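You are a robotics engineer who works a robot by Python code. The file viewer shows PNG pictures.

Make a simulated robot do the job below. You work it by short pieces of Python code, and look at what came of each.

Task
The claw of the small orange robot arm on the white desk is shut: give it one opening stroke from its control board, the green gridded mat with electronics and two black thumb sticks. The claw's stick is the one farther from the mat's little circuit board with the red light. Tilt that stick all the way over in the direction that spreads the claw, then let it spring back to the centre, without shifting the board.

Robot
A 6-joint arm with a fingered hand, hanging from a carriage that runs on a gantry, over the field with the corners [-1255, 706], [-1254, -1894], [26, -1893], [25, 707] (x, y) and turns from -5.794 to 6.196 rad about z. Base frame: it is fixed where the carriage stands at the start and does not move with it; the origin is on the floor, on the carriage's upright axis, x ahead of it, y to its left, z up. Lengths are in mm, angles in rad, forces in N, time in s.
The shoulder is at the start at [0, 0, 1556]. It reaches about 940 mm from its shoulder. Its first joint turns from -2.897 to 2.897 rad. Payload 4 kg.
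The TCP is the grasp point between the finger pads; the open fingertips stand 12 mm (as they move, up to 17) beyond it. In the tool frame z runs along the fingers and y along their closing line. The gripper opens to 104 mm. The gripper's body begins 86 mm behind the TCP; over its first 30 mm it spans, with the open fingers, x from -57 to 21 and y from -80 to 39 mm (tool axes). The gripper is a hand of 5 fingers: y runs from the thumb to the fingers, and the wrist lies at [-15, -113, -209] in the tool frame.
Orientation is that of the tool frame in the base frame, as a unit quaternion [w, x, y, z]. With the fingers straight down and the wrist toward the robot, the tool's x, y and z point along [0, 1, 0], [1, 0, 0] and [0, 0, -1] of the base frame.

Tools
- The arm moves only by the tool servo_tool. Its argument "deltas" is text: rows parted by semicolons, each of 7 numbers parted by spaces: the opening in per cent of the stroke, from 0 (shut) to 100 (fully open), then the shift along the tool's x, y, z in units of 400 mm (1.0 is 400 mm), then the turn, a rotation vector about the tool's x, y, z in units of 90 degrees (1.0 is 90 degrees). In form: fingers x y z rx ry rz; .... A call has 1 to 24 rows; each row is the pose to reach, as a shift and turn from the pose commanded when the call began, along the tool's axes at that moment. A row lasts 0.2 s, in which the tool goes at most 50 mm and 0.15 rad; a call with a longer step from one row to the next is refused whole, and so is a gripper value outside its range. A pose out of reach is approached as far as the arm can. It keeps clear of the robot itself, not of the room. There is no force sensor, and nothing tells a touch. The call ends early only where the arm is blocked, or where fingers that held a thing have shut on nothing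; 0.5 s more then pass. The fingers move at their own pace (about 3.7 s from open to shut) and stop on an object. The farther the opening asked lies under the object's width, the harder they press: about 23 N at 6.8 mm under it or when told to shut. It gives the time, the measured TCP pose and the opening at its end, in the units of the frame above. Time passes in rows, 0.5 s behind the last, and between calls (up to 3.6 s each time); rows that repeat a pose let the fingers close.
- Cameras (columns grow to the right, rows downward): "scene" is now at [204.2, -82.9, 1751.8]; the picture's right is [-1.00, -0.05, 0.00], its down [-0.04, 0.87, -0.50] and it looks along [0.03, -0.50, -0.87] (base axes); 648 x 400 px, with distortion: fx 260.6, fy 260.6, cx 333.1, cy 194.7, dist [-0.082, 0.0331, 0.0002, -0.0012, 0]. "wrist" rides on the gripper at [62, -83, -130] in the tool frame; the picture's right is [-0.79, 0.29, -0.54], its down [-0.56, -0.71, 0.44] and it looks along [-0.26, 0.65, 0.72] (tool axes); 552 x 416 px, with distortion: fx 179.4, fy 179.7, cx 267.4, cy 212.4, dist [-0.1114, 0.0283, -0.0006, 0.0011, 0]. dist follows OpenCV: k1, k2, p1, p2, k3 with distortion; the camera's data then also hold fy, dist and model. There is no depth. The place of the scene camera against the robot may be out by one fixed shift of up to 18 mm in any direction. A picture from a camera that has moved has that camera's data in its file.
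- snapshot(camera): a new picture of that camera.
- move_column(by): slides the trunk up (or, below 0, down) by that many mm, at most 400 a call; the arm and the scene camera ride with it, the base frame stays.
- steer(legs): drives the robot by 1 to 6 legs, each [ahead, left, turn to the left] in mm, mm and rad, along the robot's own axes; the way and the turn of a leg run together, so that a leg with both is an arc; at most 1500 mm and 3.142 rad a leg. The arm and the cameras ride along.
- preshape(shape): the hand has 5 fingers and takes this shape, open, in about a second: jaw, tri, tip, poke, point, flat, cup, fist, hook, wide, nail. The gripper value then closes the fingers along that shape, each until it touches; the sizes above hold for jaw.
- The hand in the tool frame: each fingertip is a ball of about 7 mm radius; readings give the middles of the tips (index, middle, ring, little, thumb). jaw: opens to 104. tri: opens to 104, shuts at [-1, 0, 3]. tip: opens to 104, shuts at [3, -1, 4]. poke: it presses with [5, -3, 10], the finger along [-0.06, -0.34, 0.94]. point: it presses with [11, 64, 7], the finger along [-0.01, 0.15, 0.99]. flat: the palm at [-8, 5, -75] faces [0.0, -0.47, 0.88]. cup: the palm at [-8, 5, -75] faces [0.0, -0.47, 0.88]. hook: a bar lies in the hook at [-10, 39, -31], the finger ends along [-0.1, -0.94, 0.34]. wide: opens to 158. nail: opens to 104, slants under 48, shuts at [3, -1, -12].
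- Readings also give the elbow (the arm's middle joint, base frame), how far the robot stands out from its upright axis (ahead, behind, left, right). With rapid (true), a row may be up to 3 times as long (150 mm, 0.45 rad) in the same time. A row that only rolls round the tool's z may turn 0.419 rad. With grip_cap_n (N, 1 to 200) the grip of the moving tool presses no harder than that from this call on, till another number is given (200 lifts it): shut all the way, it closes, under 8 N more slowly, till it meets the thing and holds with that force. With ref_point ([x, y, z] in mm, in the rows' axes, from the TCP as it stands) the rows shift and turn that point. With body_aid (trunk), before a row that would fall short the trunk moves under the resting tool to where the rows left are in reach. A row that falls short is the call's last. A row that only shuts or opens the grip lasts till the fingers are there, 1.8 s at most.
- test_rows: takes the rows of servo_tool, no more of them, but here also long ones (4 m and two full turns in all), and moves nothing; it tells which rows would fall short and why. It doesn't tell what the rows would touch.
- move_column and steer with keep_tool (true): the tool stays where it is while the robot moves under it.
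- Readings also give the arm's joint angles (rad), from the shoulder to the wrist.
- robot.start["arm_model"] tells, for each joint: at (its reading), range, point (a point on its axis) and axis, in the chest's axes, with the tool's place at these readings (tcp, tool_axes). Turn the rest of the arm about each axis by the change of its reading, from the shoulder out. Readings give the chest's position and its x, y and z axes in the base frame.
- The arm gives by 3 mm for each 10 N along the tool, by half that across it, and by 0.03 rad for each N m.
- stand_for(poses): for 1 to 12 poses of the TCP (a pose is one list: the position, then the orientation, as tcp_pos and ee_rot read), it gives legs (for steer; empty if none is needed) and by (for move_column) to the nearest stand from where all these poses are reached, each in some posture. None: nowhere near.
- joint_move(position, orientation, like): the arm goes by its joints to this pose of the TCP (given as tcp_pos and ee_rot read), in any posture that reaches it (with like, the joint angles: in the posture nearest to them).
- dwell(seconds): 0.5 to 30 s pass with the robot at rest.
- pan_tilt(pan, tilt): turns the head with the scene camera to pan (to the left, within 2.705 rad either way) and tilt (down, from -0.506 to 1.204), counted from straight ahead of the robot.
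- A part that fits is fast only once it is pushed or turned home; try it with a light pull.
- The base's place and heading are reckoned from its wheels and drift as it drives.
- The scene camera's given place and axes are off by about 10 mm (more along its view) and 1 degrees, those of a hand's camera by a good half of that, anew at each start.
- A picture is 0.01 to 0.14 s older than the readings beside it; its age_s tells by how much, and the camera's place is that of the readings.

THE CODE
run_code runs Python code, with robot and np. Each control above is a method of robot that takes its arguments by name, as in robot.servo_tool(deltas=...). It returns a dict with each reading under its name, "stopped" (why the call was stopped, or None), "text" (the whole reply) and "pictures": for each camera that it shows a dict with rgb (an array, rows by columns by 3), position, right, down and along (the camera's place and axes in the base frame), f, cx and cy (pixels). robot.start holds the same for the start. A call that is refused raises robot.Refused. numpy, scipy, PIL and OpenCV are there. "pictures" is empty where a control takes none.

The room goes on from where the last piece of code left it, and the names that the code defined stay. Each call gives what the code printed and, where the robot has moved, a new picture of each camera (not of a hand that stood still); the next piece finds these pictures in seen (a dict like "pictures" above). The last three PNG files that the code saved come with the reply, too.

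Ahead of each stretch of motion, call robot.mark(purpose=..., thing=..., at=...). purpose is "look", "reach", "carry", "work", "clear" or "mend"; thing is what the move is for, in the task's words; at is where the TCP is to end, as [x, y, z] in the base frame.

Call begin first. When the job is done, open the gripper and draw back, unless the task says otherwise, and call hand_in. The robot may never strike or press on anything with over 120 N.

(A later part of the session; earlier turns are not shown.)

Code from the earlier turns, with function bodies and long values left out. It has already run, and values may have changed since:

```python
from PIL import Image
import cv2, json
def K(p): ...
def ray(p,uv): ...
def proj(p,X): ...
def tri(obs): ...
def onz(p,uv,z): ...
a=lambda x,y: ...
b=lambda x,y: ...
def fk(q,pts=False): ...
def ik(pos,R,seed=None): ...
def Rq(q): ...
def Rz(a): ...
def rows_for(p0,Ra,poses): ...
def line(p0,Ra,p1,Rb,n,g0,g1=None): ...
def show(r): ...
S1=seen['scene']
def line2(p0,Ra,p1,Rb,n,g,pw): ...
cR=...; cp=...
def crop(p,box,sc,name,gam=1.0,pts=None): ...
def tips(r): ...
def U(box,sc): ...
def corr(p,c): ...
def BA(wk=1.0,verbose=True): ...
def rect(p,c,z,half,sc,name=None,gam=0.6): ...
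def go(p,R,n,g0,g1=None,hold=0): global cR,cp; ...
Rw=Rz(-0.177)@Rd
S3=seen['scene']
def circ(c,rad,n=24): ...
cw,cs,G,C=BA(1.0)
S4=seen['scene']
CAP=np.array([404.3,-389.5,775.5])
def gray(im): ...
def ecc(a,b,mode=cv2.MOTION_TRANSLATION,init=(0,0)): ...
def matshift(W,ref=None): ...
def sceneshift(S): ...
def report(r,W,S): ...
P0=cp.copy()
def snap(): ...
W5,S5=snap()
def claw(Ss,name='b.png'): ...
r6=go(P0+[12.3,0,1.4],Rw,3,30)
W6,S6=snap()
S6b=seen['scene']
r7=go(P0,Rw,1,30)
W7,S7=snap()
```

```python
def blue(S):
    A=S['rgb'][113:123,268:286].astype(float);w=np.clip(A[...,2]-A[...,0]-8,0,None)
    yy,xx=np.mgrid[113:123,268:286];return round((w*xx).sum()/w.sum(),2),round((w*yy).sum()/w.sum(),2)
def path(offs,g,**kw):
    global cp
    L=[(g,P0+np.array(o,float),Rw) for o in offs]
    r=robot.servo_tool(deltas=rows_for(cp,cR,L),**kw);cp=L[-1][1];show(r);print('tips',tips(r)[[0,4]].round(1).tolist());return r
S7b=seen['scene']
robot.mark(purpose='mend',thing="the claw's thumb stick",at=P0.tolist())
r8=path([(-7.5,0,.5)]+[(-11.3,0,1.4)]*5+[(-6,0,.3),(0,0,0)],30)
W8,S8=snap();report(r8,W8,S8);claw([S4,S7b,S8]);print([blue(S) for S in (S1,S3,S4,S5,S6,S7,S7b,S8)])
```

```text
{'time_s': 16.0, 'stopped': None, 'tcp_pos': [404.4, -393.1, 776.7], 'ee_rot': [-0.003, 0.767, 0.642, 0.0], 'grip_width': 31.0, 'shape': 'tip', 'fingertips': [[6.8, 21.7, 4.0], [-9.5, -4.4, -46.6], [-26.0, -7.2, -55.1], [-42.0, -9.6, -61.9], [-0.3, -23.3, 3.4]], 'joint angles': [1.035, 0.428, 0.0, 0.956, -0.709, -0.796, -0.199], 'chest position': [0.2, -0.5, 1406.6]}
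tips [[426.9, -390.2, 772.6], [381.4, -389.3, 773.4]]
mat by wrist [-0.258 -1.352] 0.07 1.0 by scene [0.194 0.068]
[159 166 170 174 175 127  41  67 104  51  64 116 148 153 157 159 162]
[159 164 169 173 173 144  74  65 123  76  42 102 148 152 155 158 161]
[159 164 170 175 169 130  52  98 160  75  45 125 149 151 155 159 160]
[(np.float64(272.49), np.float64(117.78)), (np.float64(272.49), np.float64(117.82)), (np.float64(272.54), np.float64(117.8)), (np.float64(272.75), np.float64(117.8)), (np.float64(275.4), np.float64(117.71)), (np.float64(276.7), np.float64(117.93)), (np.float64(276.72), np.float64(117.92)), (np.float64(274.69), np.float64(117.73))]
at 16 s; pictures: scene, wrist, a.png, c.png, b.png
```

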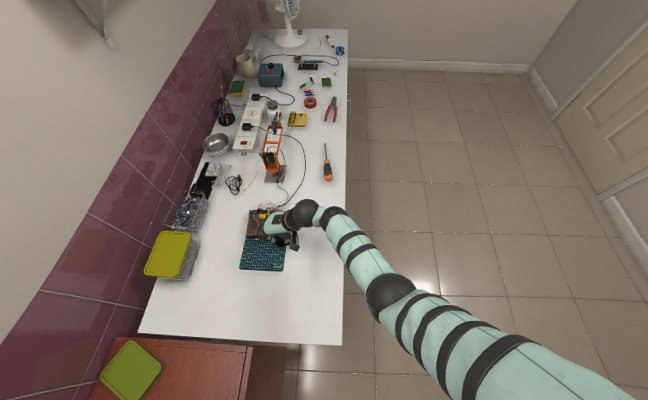

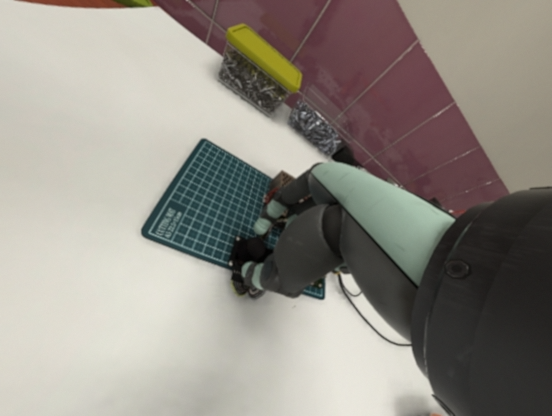

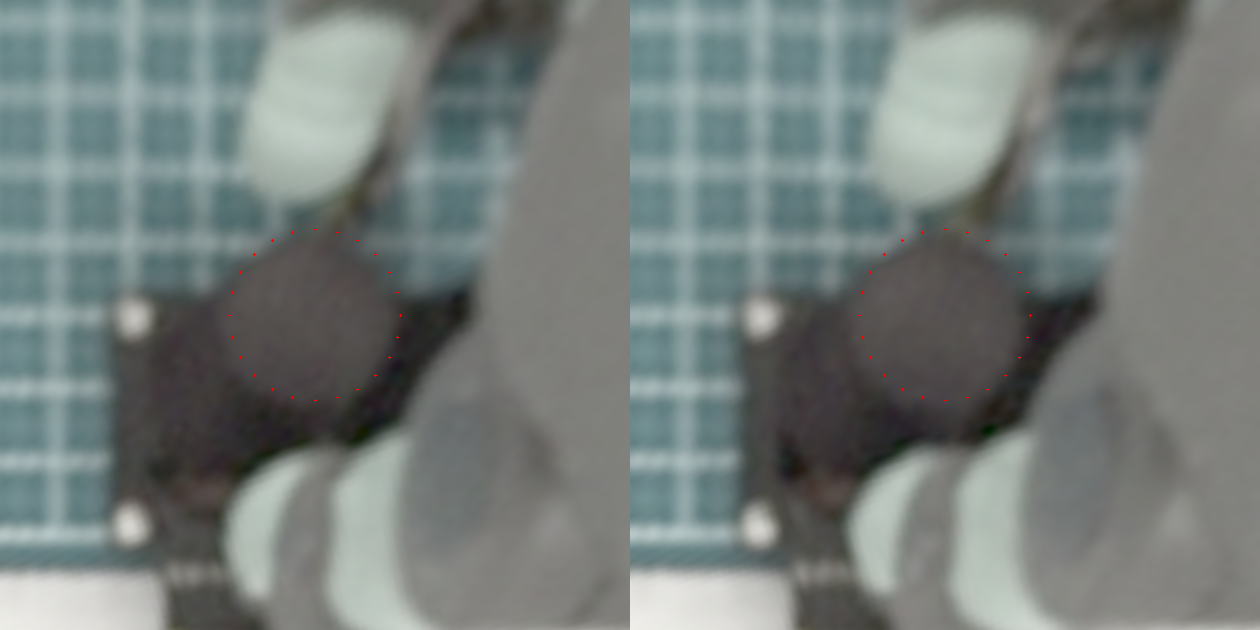

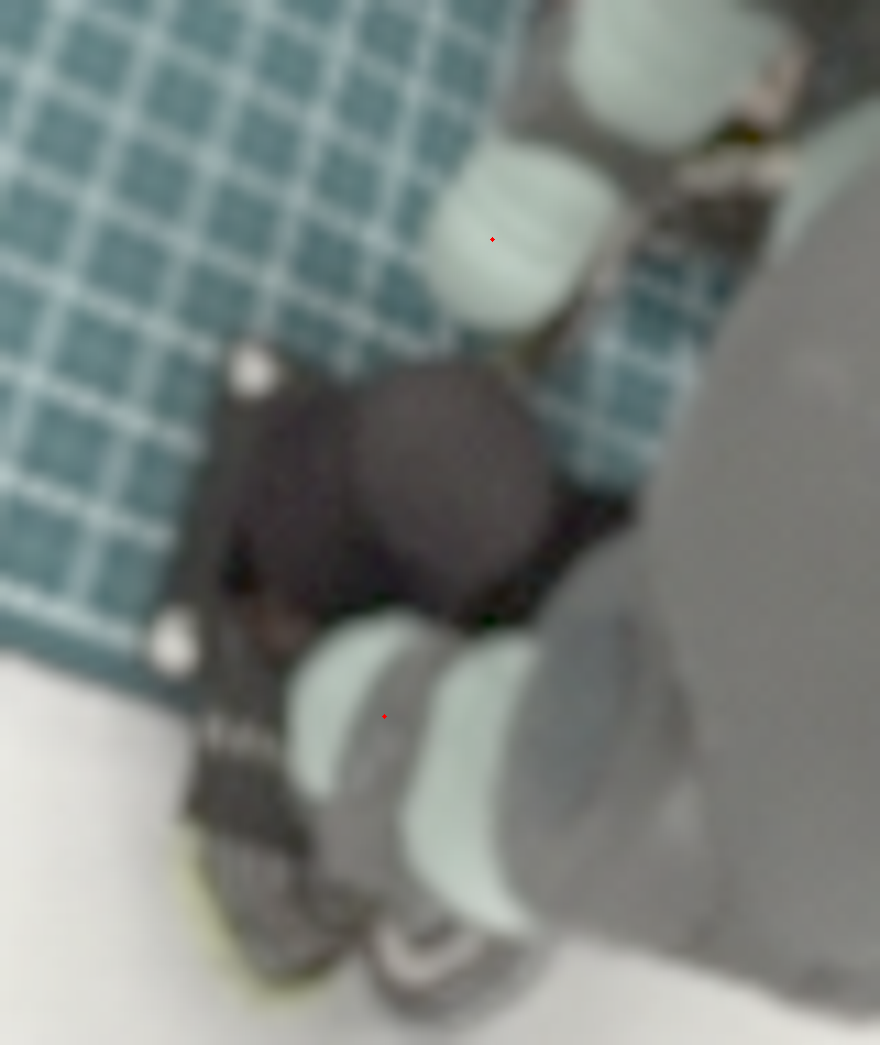

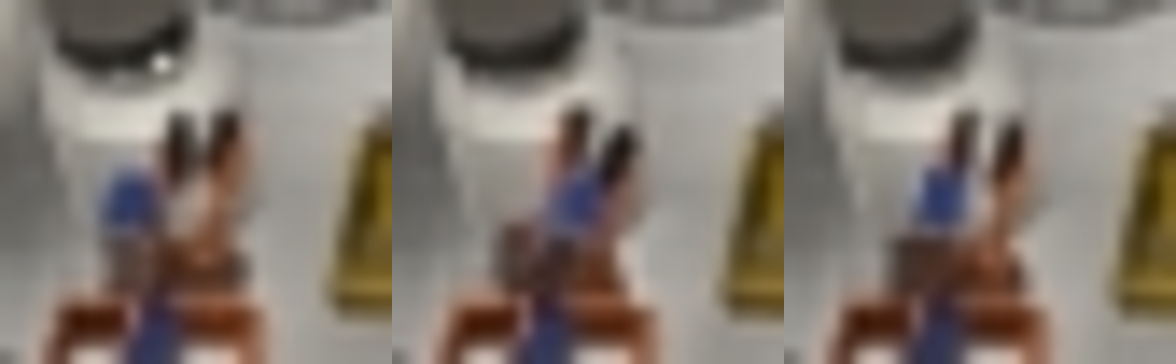

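```python
print(blue(seen['scene']))
robot.mark(purpose='mend',thing="the claw's thumb stick",at=(P0+[0.5,0.8,0]).tolist())
r9=path([(-7.5,0,.5)]+[(-11.3,0,1.4)]*5+[(-9.5,0,.9),(-4,0.4,0.2),(0.5,0.8,0)],30)
W9,S9=snap();report(r9,W9,S9);claw([S4,S8,S9]);print([blue(S) for S in (S4,S8,S9)])
```

```text
(np.float64(274.67), np.float64(117.74))
{'time_s': 18.1, 'stopped': None, 'tcp_pos': [404.0, -394.2, 777.2], 'ee_rot': [-0.003, 0.767, 0.642, 0.0], 'grip_width': 32.7, 'shape': 'tip', 'fingertips': [[6.8, 21.7, 4.0], [-9.5, -4.4, -46.6], [-26.0, -7.2, -55.1], [-42.0, -9.6, -61.9], [-0.3, -23.3, 3.4]], 'joint angles': [1.035, 0.428, 0.0, 0.958, -0.709, -0.798, -0.197], 'chest position': [0.2, -0.5, 1406.6]}
tips [[426.5, -391.3, 773.1], [381.0, -390.4, 773.9]]
mat by wrist [ 1.619 -0.123] 0.09 0.998 by scene [0.169 0.069]
[159 166 170 174 175 127  41  67 104  51  64 116 148 153 157 159 162]
[159 164 170 175 169 130  52  98 160  75  45 125 149 151 155 159 160]
[158 165 172 175 177 137  46  36  62  45  78 116 150 153 156 159 161]
[(np.float64(272.54), np.float64(117.8)), (np.float64(274.69), np.float64(117.73)), (np.float64(271.81), np.float64(118.08))]
at 18 s; pictures: scene, wrist, a.png, c.png, b.png
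```

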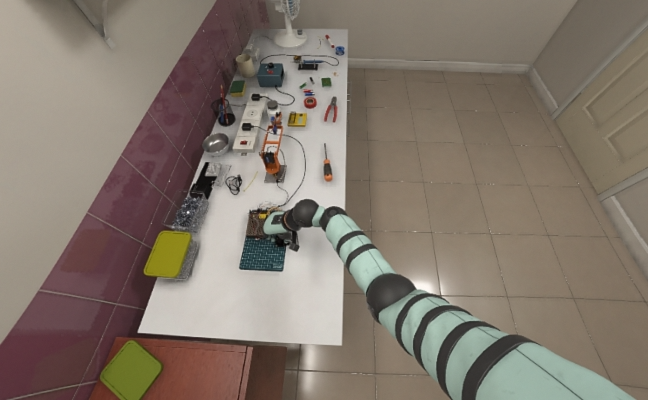

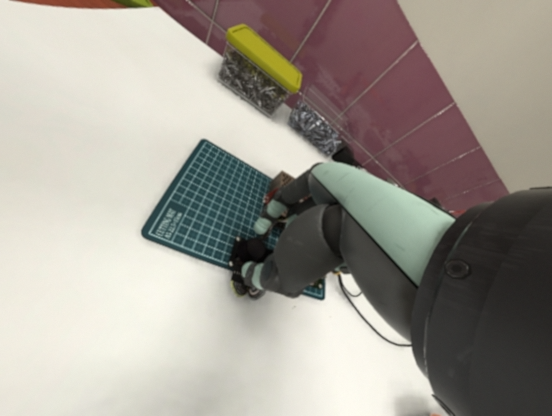

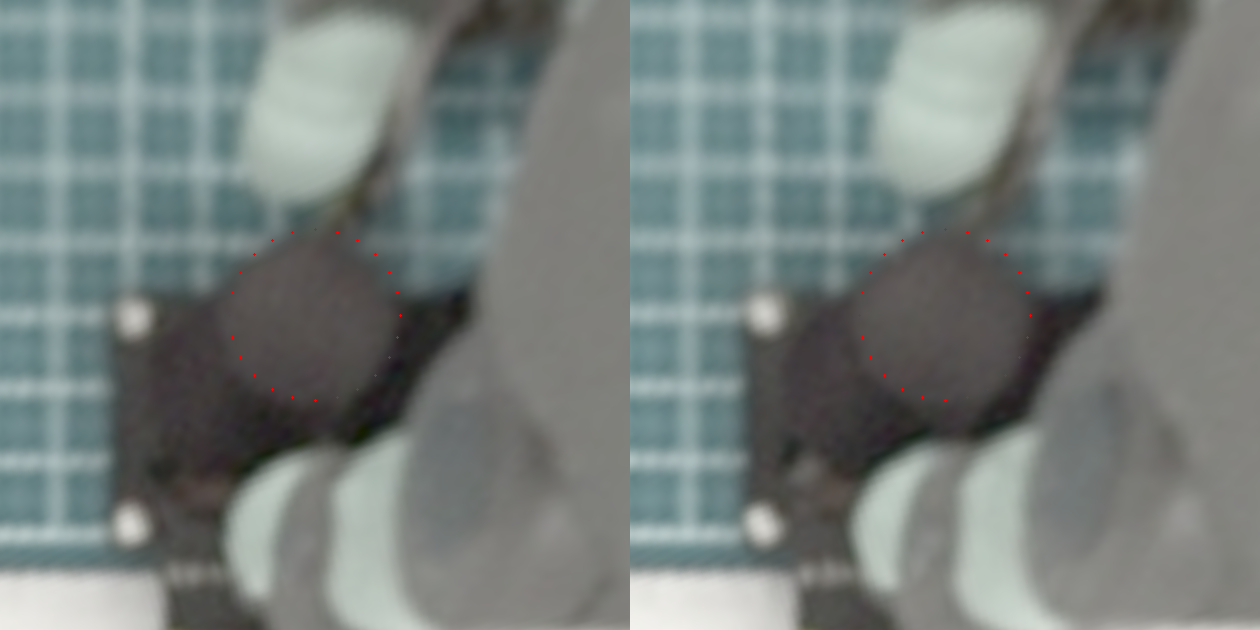

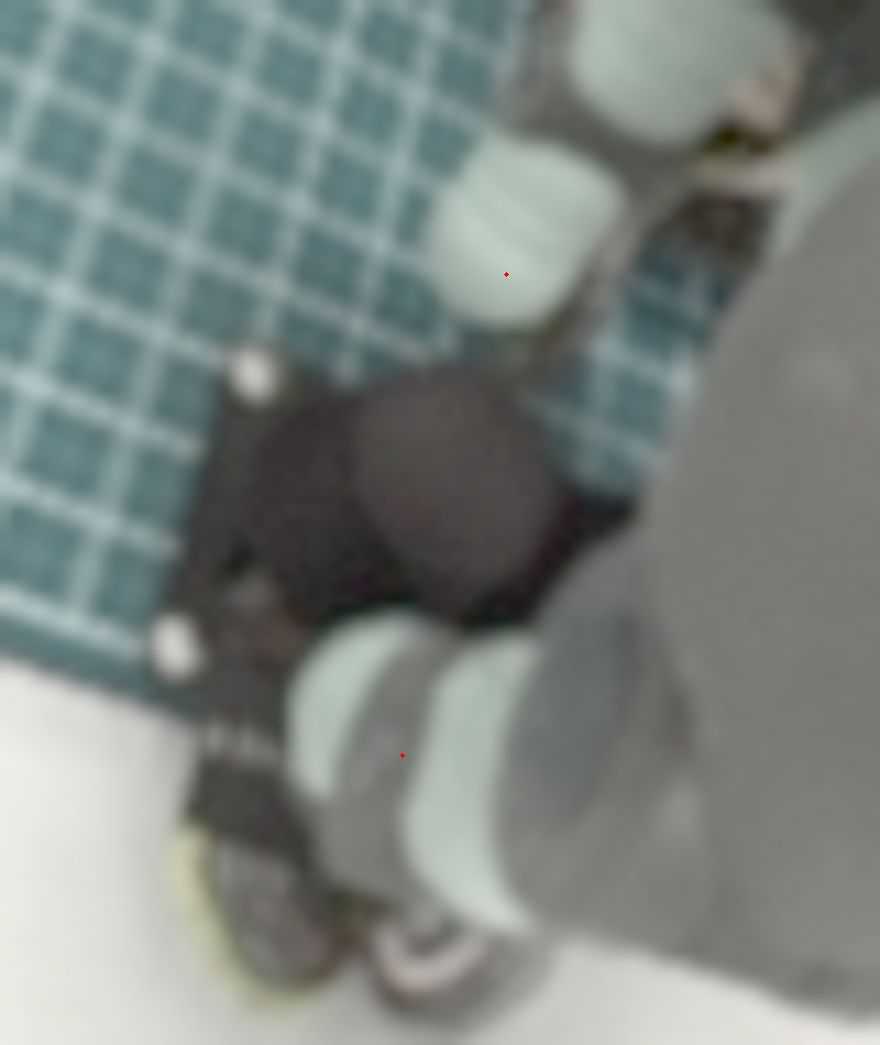

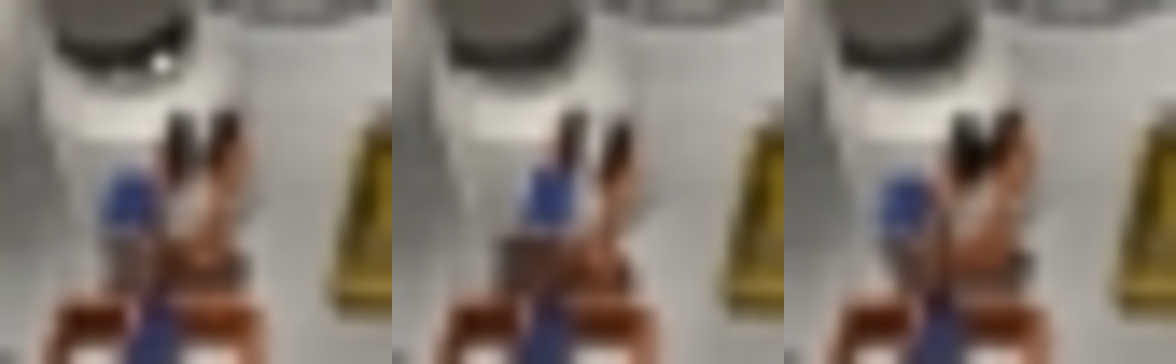

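```python
P1=cp.copy()
robot.mark(purpose='reach',thing="the claw's thumb stick",at=P1.tolist())
r10=robot.servo_tool(deltas=rows_for(cp,cR,[(0,cp,cR)]),grip_cap_n=3);show(r10)
W10,S10=snap();report(r10,W10,S10);claw([S4,S9,S10]);print([blue(S) for S in (S4,S9,S10)])
```

```text
{'time_s': 19.6, 'stopped': None, 'tcp_pos': [403.9, -394.2, 777.3], 'ee_rot': [-0.003, 0.767, 0.642, 0.0], 'grip_width': 17.3, 'shape': 'tip', 'fingertips': [[6.9, 15.8, 4.5], [-9.5, -3.3, -51.2], [-26.2, -7.2, -58.3], [-41.9, -10.4, -65.2], [0.8, -15.5, 3.3]], 'joint angles': [1.035, 0.426, 0.0, 0.96, -0.71, -0.798, -0.197], 'chest position': [0.2, -0.5, 1406.6]}
mat by wrist [ 1.647 -0.11 ] 0.09 0.998 by scene [-0.017 -0.017]
[159 166 170 174 175 127  41  67 104  51  64 116 148 153 157 159 162]
[158 165 172 175 177 137  46  36  62  45  78 116 150 153 156 159 161]
[162 167 173 177 180 130  42  39  66  45  72 108 148 155 157 159 162]
[(np.float64(272.54), np.float64(117.8)), (np.float64(271.81), np.float64(118.08)), (np.float64(271.82), np.float64(118.03))]
at 20 s; pictures: scene, wrist, a.png, c.png, b.png
```

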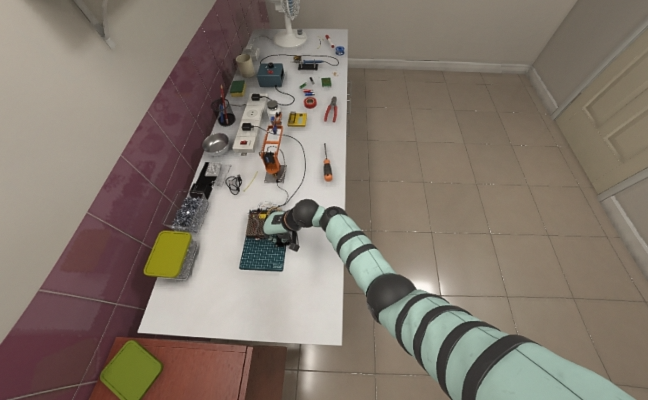

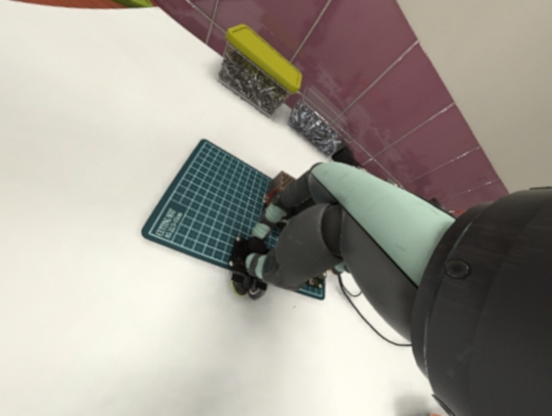

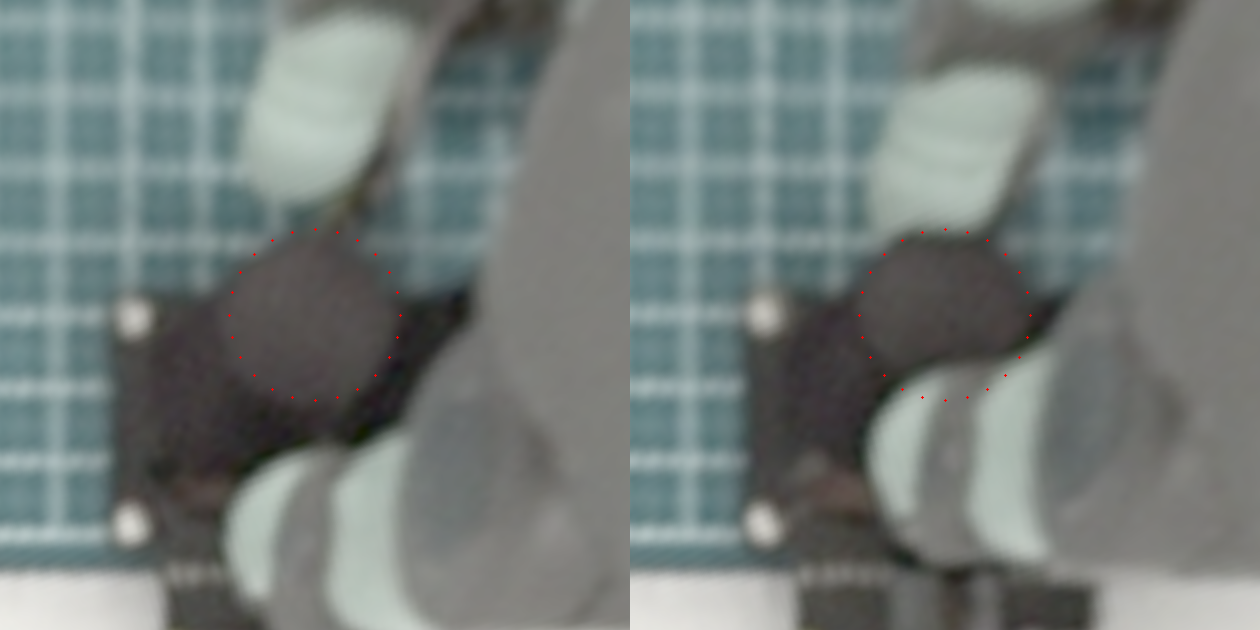

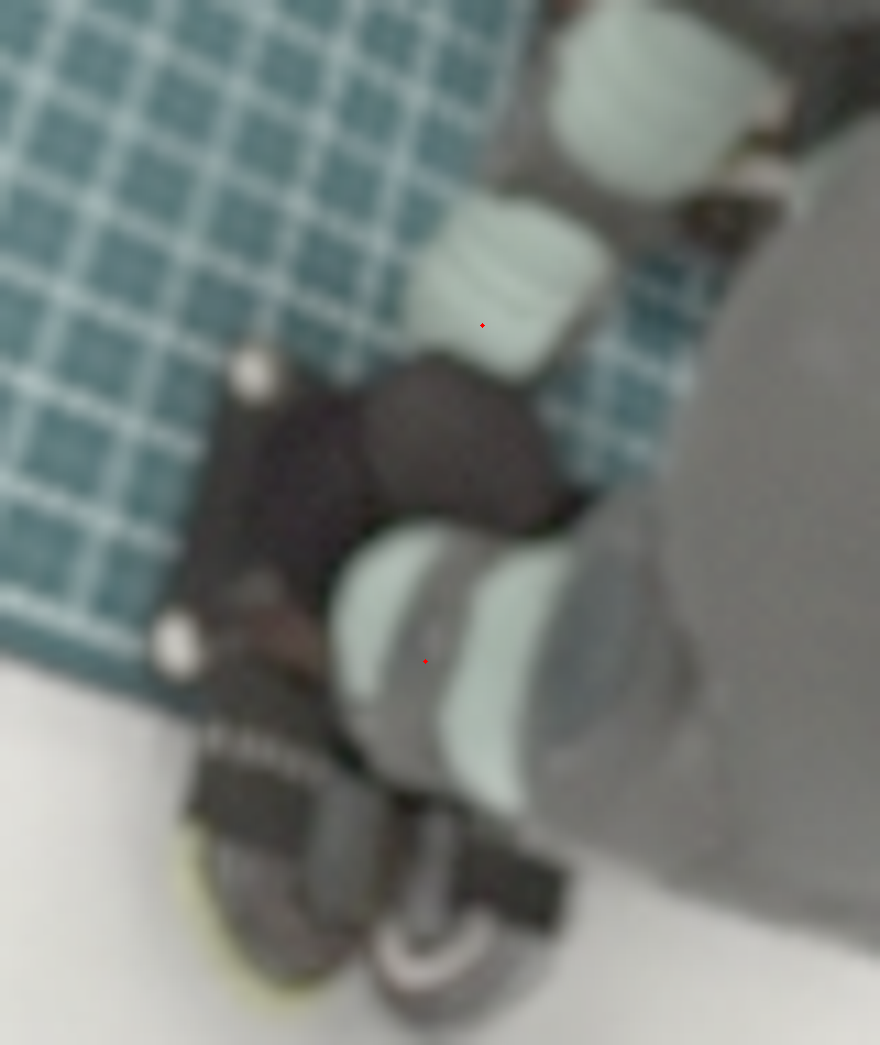

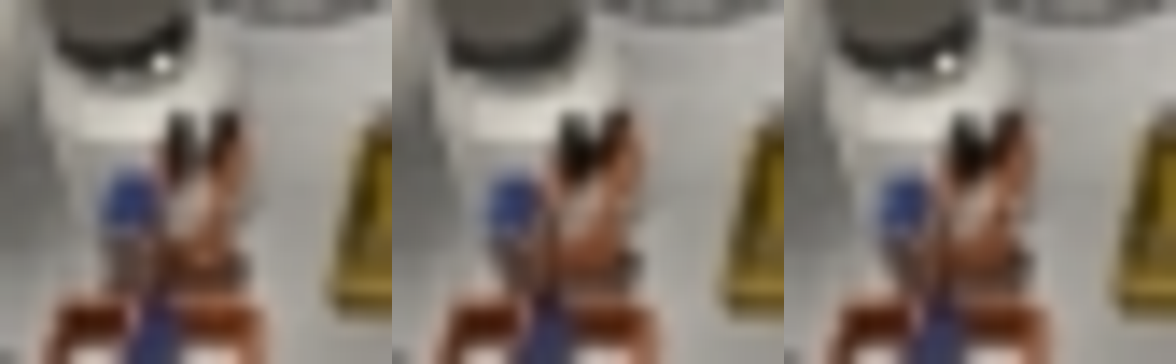

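```python
robot.mark(purpose='work',thing="the claw's thumb stick",at=(P1+[0,5,-0.6]).tolist())
r11=go(P1+[0,5,-0.6],Rw,3,0)
W11,S11=snap();report(r11,W11,S11);claw([S4,S10,S11]);print([blue(S) for S in (S4,S10,S11)])
```

```text
{'time_s': 20.6, 'stopped': None, 'tcp_pos': [405.8, -388.7, 777.6], 'ee_rot': [-0.002, 0.767, 0.641, 0.001], 'grip_width': 16.5, 'shape': 'tip', 'fingertips': [[6.7, 15.2, 3.5], [-10.4, -4.4, -53.1], [-26.3, -6.7, -59.4], [-41.3, -8.9, -65.8], [0.8, -15.5, 3.3]], 'joint angles': [1.03, 0.412, 0.0, 0.983, -0.71, -0.803, -0.188], 'chest position': [0.2, -0.6, 1406.7]}
tips [[421.9, -384.8, 774.1], [390.7, -385.1, 774.3]]
mat by wrist [1.476 0.16 ] -0.0 0.993 by scene [-0.001 -0.027]
[159 166 170 174 175 127  41  67 104  51  64 116 148 153 157 159 162]
[162 167 173 177 180 130  42  39  66  45  72 108 148 155 157 159 162]
[162 168 174 177 178 161  67  27  30  41  86 114 148 154 158 160 162]
[(np.float64(272.54), np.float64(117.8)), (np.float64(271.82), np.float64(118.03)), (np.float64(271.8), np.float64(118.06))]
at 21 s; pictures: scene, wrist, a.png, c.png, b.png
```

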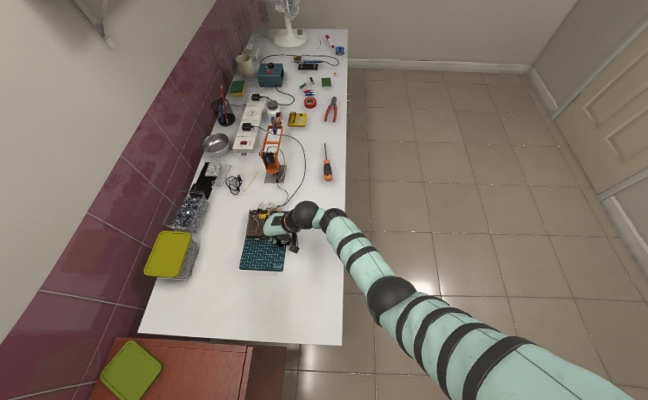

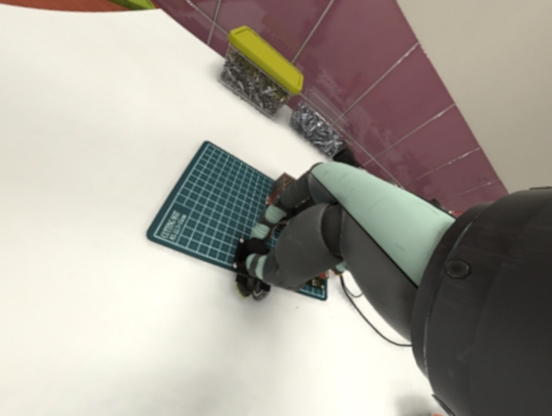

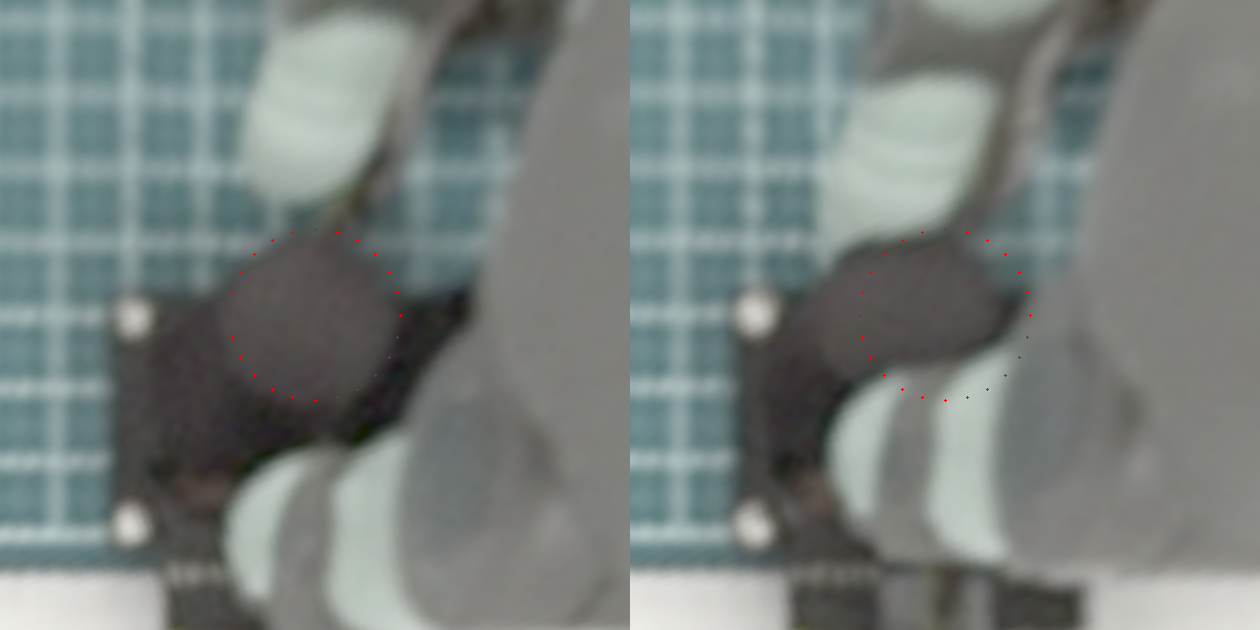

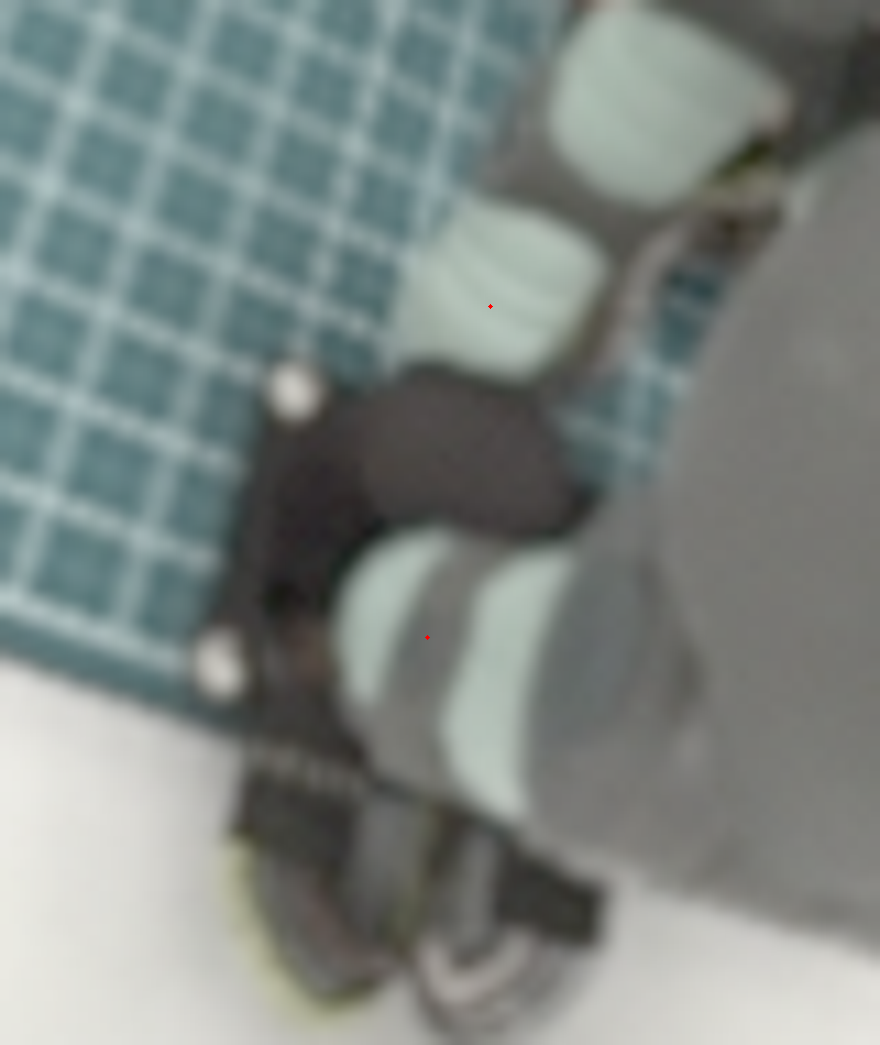

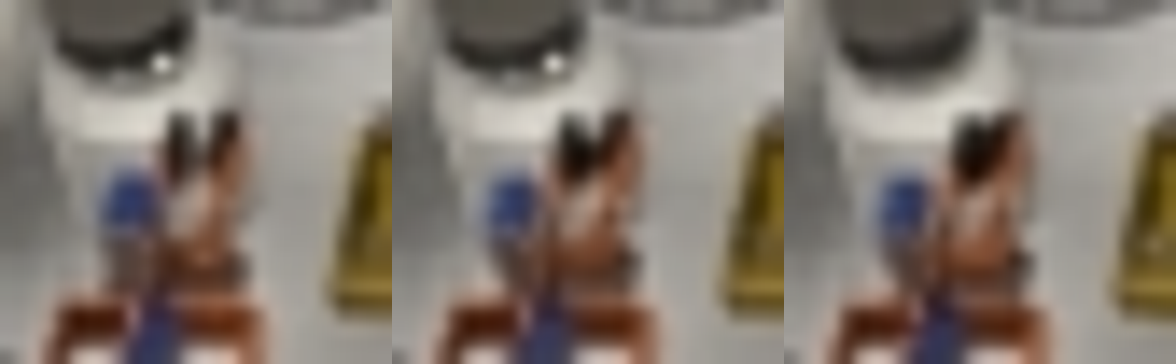

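```python
P00=P0.copy();P0=P1.copy()
robot.mark(purpose='work',thing="the claw's thumb stick",at=(P1+[-0.3,-6.5,-1.1]).tolist())
r12=path([(1.5,2.5,-.3),(3,0.5,-.4),(3,-1,-.4),(1,-3,-.4),(0,-5,-.7),(-0.3,-6.5,-1.1)],0)
W12,S12=snap();report(r12,W12,S12);claw([S4,S11,S12]);print([blue(S) for S in (S4,S11,S12)])
```

```text
{'time_s': 22.3, 'stopped': None, 'tcp_pos': [404.8, -400.7, 776.4], 'ee_rot': [-0.002, 0.767, 0.642, 0.002], 'grip_width': 15.9, 'shape': 'tip', 'fingertips': [[6.7, 15.2, 3.5], [-10.4, -4.4, -53.1], [-26.3, -6.7, -59.4], [-42.2, -9.4, -66.3], [0.7, -14.8, 2.6]], 'joint angles': [1.042, 0.447, 0.0, 0.922, -0.705, -0.784, -0.213], 'chest position': [0.3, -0.3, 1406.7]}
tips [[420.9, -396.8, 772.9], [390.4, -397.4, 773.8]]
mat by wrist [1.495 1.365] -0.03 0.993 by scene [0.079 0.222]
[159 166 170 174 175 127  41  67 104  51  64 116 148 153 157 159 162]
[162 168 174 177 178 161  67  27  30  41  86 114 148 154 158 160 162]
[162 166  96  57 158 183 174 171 164 154 151 116  59  56 101 158 169]
[(np.float64(272.54), np.float64(117.8)), (np.float64(271.8), np.float64(118.06)), (np.float64(272.63), np.float64(117.77))]
at 22 s; pictures: scene, wrist, a.png, c.png, b.png
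```

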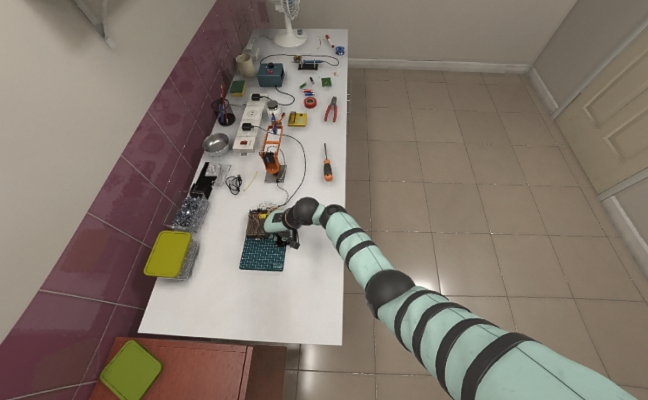

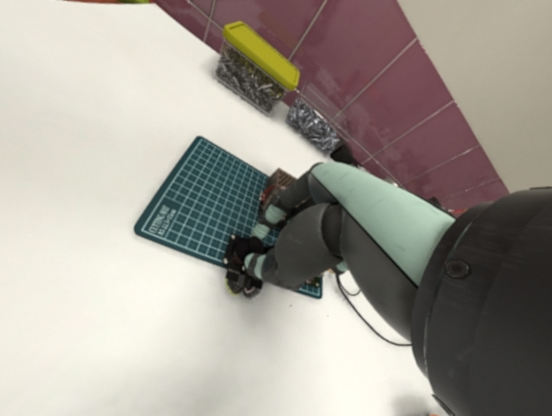

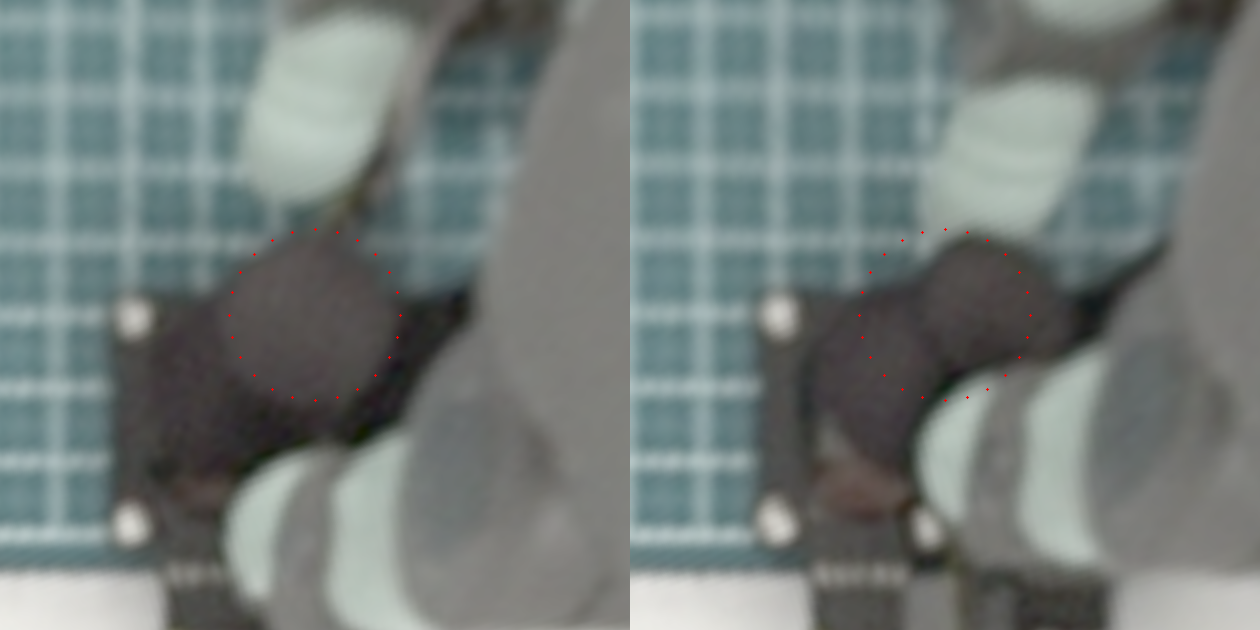

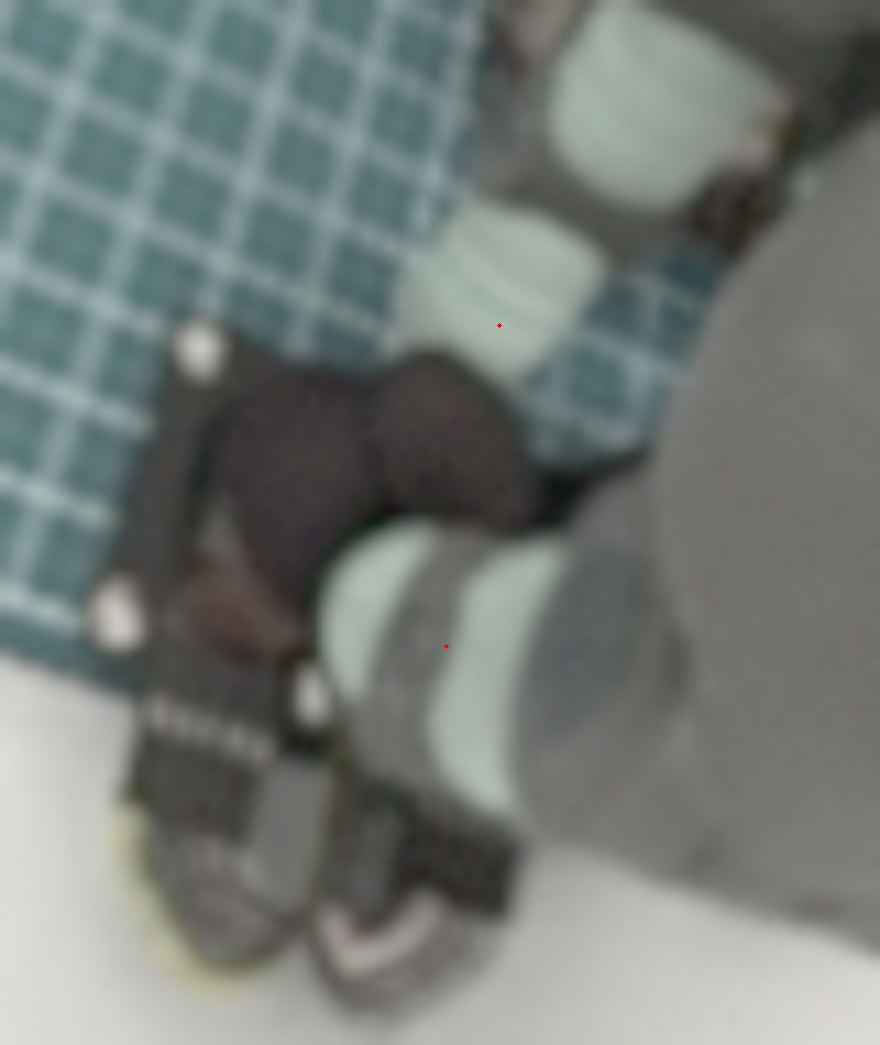

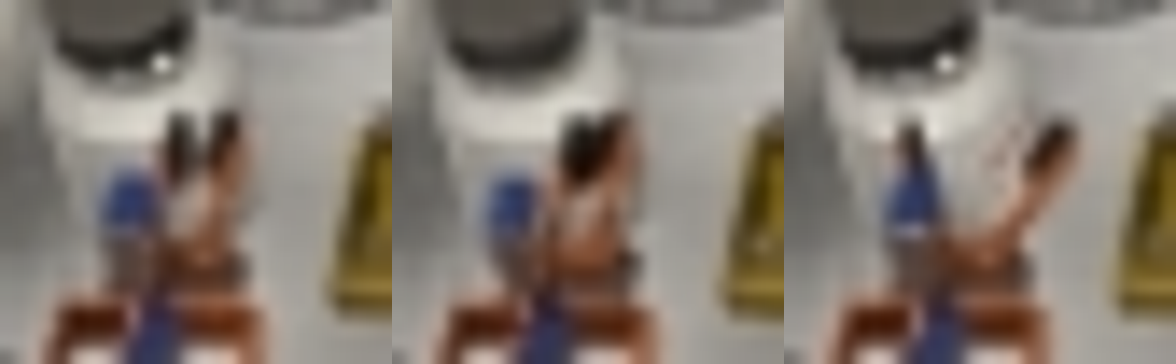

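```python
def strip(Ws,name='a.png',z=765):
    ims=[]
    for W in Ws:
        d,a_,cc=matshift(W)
        im=rect(corr(W,cw),CAP[:2]+d+[0,-3],z,26,10,gam=1).astype(float)
        im=(np.clip(im/(0.5*np.percentile(im,95)),0,1)**0.8*255).astype(np.uint8).copy()
        for k in range(0,520,50): cv2.line(im,(k,205),(k,215),(255,0,0),1)
        ims.append(im)
    if len(ims)>3:
        if len(ims)%2: ims.append(ims[-1]*0)
        h=len(ims)//2;out=np.vstack([np.hstack(ims[:h]),np.hstack(ims[h:])])
    else: out=np.hstack(ims)
    Image.fromarray(out).save(name)
robot.mark(purpose='work',thing="the claw's thumb stick",at=(P1+[-0.3,-8.5,-2]).tolist())
r13=path([(-0.3,-7.5,-1.5),(-0.3,-8.5,-2.0)],0)
W13,S13=snap();report(r13,W13,S13);claw([S4,S12,S13]);print([blue(S) for S in (S4,S12,S13)]);strip([W10,W12,W13])
```

```text
{'time_s': 23.2, 'stopped': None, 'tcp_pos': [404.0, -401.2, 775.6], 'ee_rot': [-0.002, 0.767, 0.642, 0.002], 'grip_width': 15.9, 'shape': 'tip', 'fingertips': [[6.7, 15.2, 3.5], [-10.4, -4.4, -53.1], [-26.3, -6.7, -59.4], [-42.2, -9.4, -66.3], [0.7, -14.8, 2.6]], 'joint angles': [1.042, 0.454, 0.0, 0.909, -0.702, -0.78, -0.218], 'chest position': [0.3, -0.4, 1406.6]}
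tips [[420.1, -397.3, 772.1], [389.6, -397.9, 773.0]]
mat by wrist [1.678 0.627] -0.02 0.997 by scene [-0.049  0.165]
[159 166 170 174 175 127  41  67 104  51  64 116 148 153 157 159 162]
[162 166  96  57 158 183 174 171 164 154 151 116  59  56 101 158 169]
[ 64 102 165 183 181 177 172 172 164 152 145 147 139 122  92  67  78]
[(np.float64(272.54), np.float64(117.8)), (np.float64(272.63), np.float64(117.77)), (np.float64(272.79), np.float64(117.74))]
at 23 s; pictures: scene, wrist, c.png, b.png, a.png
```

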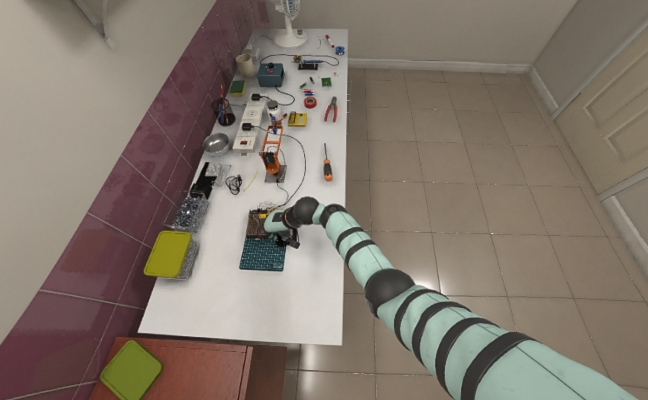

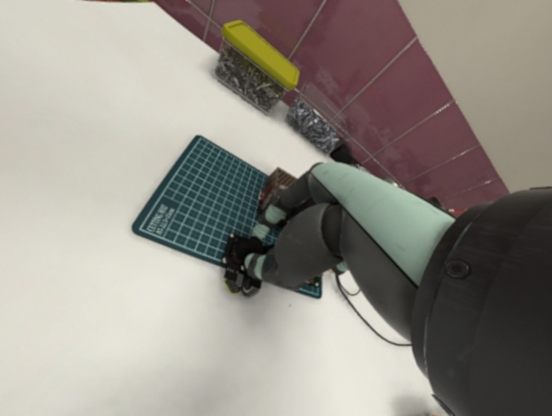

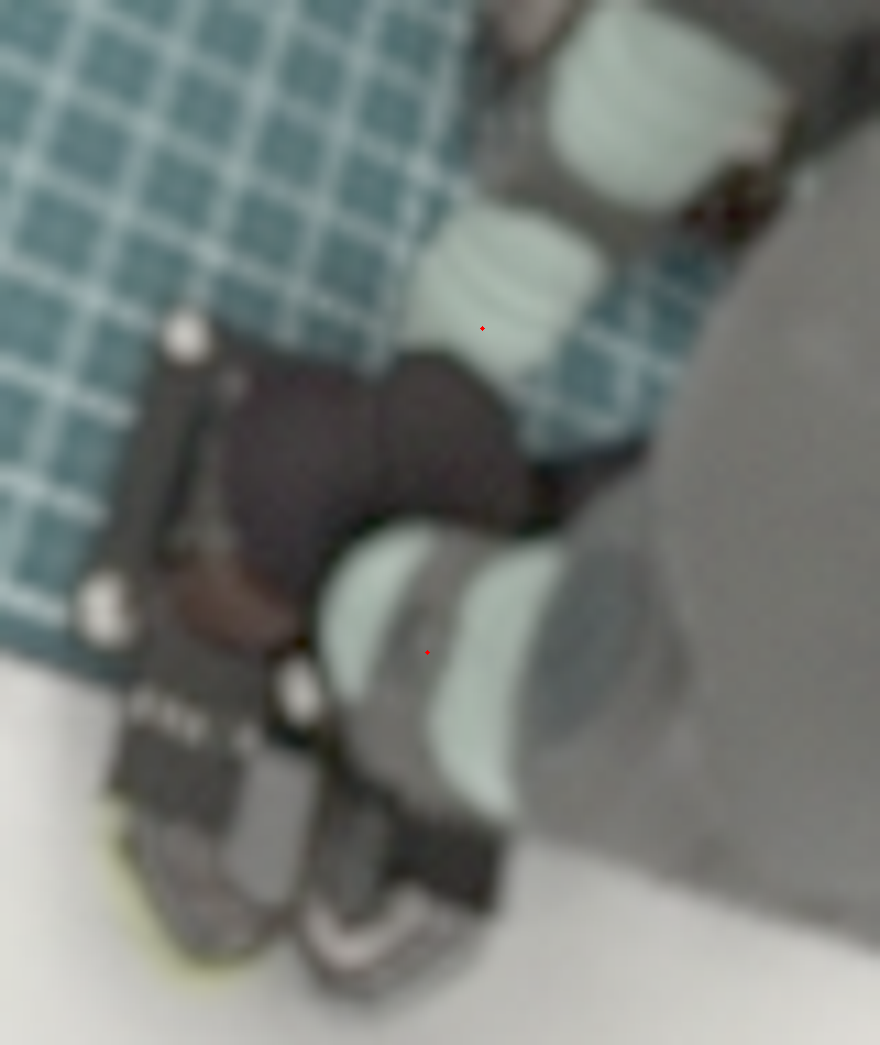

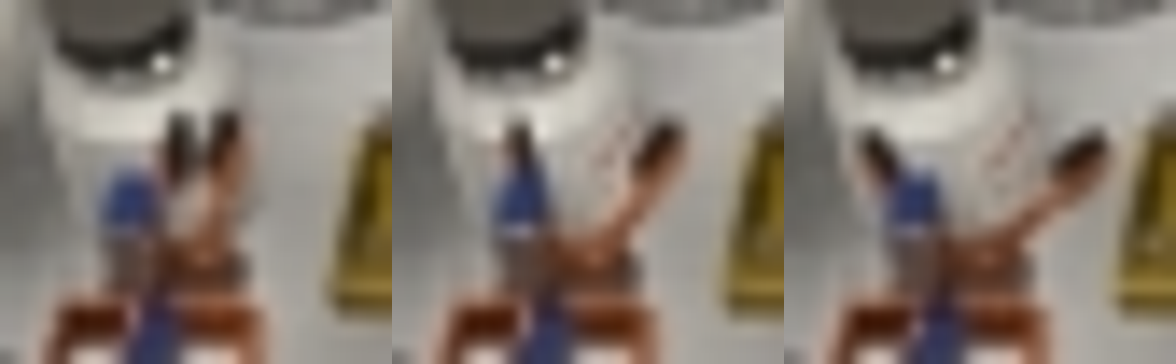

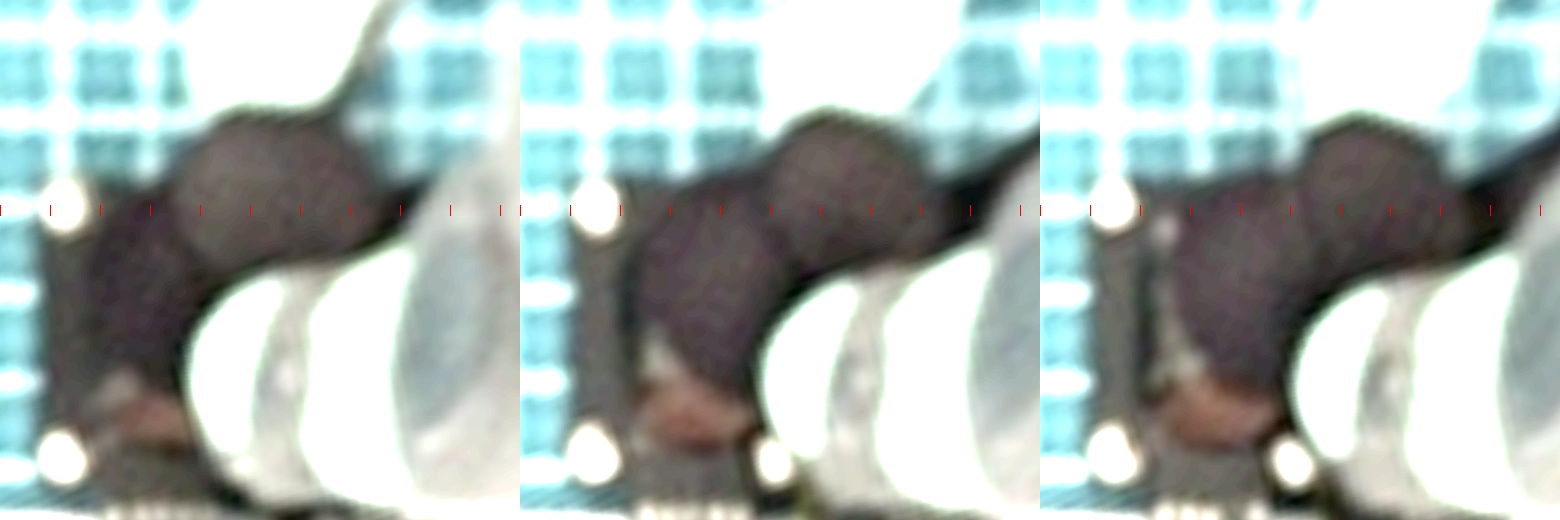

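```python
robot.mark(purpose='work',thing="the claw's thumb stick",at=(P1+[-0.5,-10,-2.9]).tolist())
r14=path([(-0.4,-9.3,-2.45),(-0.5,-10,-2.9)],0)
W14,S14=snap();report(r14,W14,S14);claw([S4,S13,S14]);print([blue(S) for S in (S4,S13,S14)]);strip([W12,W13,W14],z=758)
```

```text
{'time_s': 24.1, 'stopped': None, 'tcp_pos': [403.0, -404.0, 774.6], 'ee_rot': [-0.003, 0.767, 0.642, 0.0], 'grip_width': 16.0, 'shape': 'tip', 'fingertips': [[6.7, 15.2, 3.5], [-10.4, -4.4, -53.1], [-26.3, -6.7, -59.4], [-42.2, -9.4, -66.3], [0.6, -15.7, 2.7]], 'joint angles': [1.045, 0.459, 0.0, 0.897, -0.7, -0.775, -0.227], 'chest position': [0.1, -0.4, 1406.6]}
tips [[419.1, -400.1, 771.1], [387.6, -400.6, 772.0]]
mat by wrist [-0.247 -4.803] 0.3 0.995 by scene [-1.566 -3.645]
[159 166 170 174 175 127  41  67 104  51  64 116 148 153 157 159 162]
[ 64 102 165 183 181 177 172 172 164 152 145 147 139 122  92  67  78]
[ 62 114 172 183 180 175 170 170 163 155 147 145 140 120  92  64  80]
[(np.float64(272.54), np.float64(117.8)), (np.float64(272.79), np.float64(117.74)), (np.float64(272.62), np.float64(117.78))]
at 24 s; pictures: scene, wrist, c.png, b.png, a.png
```

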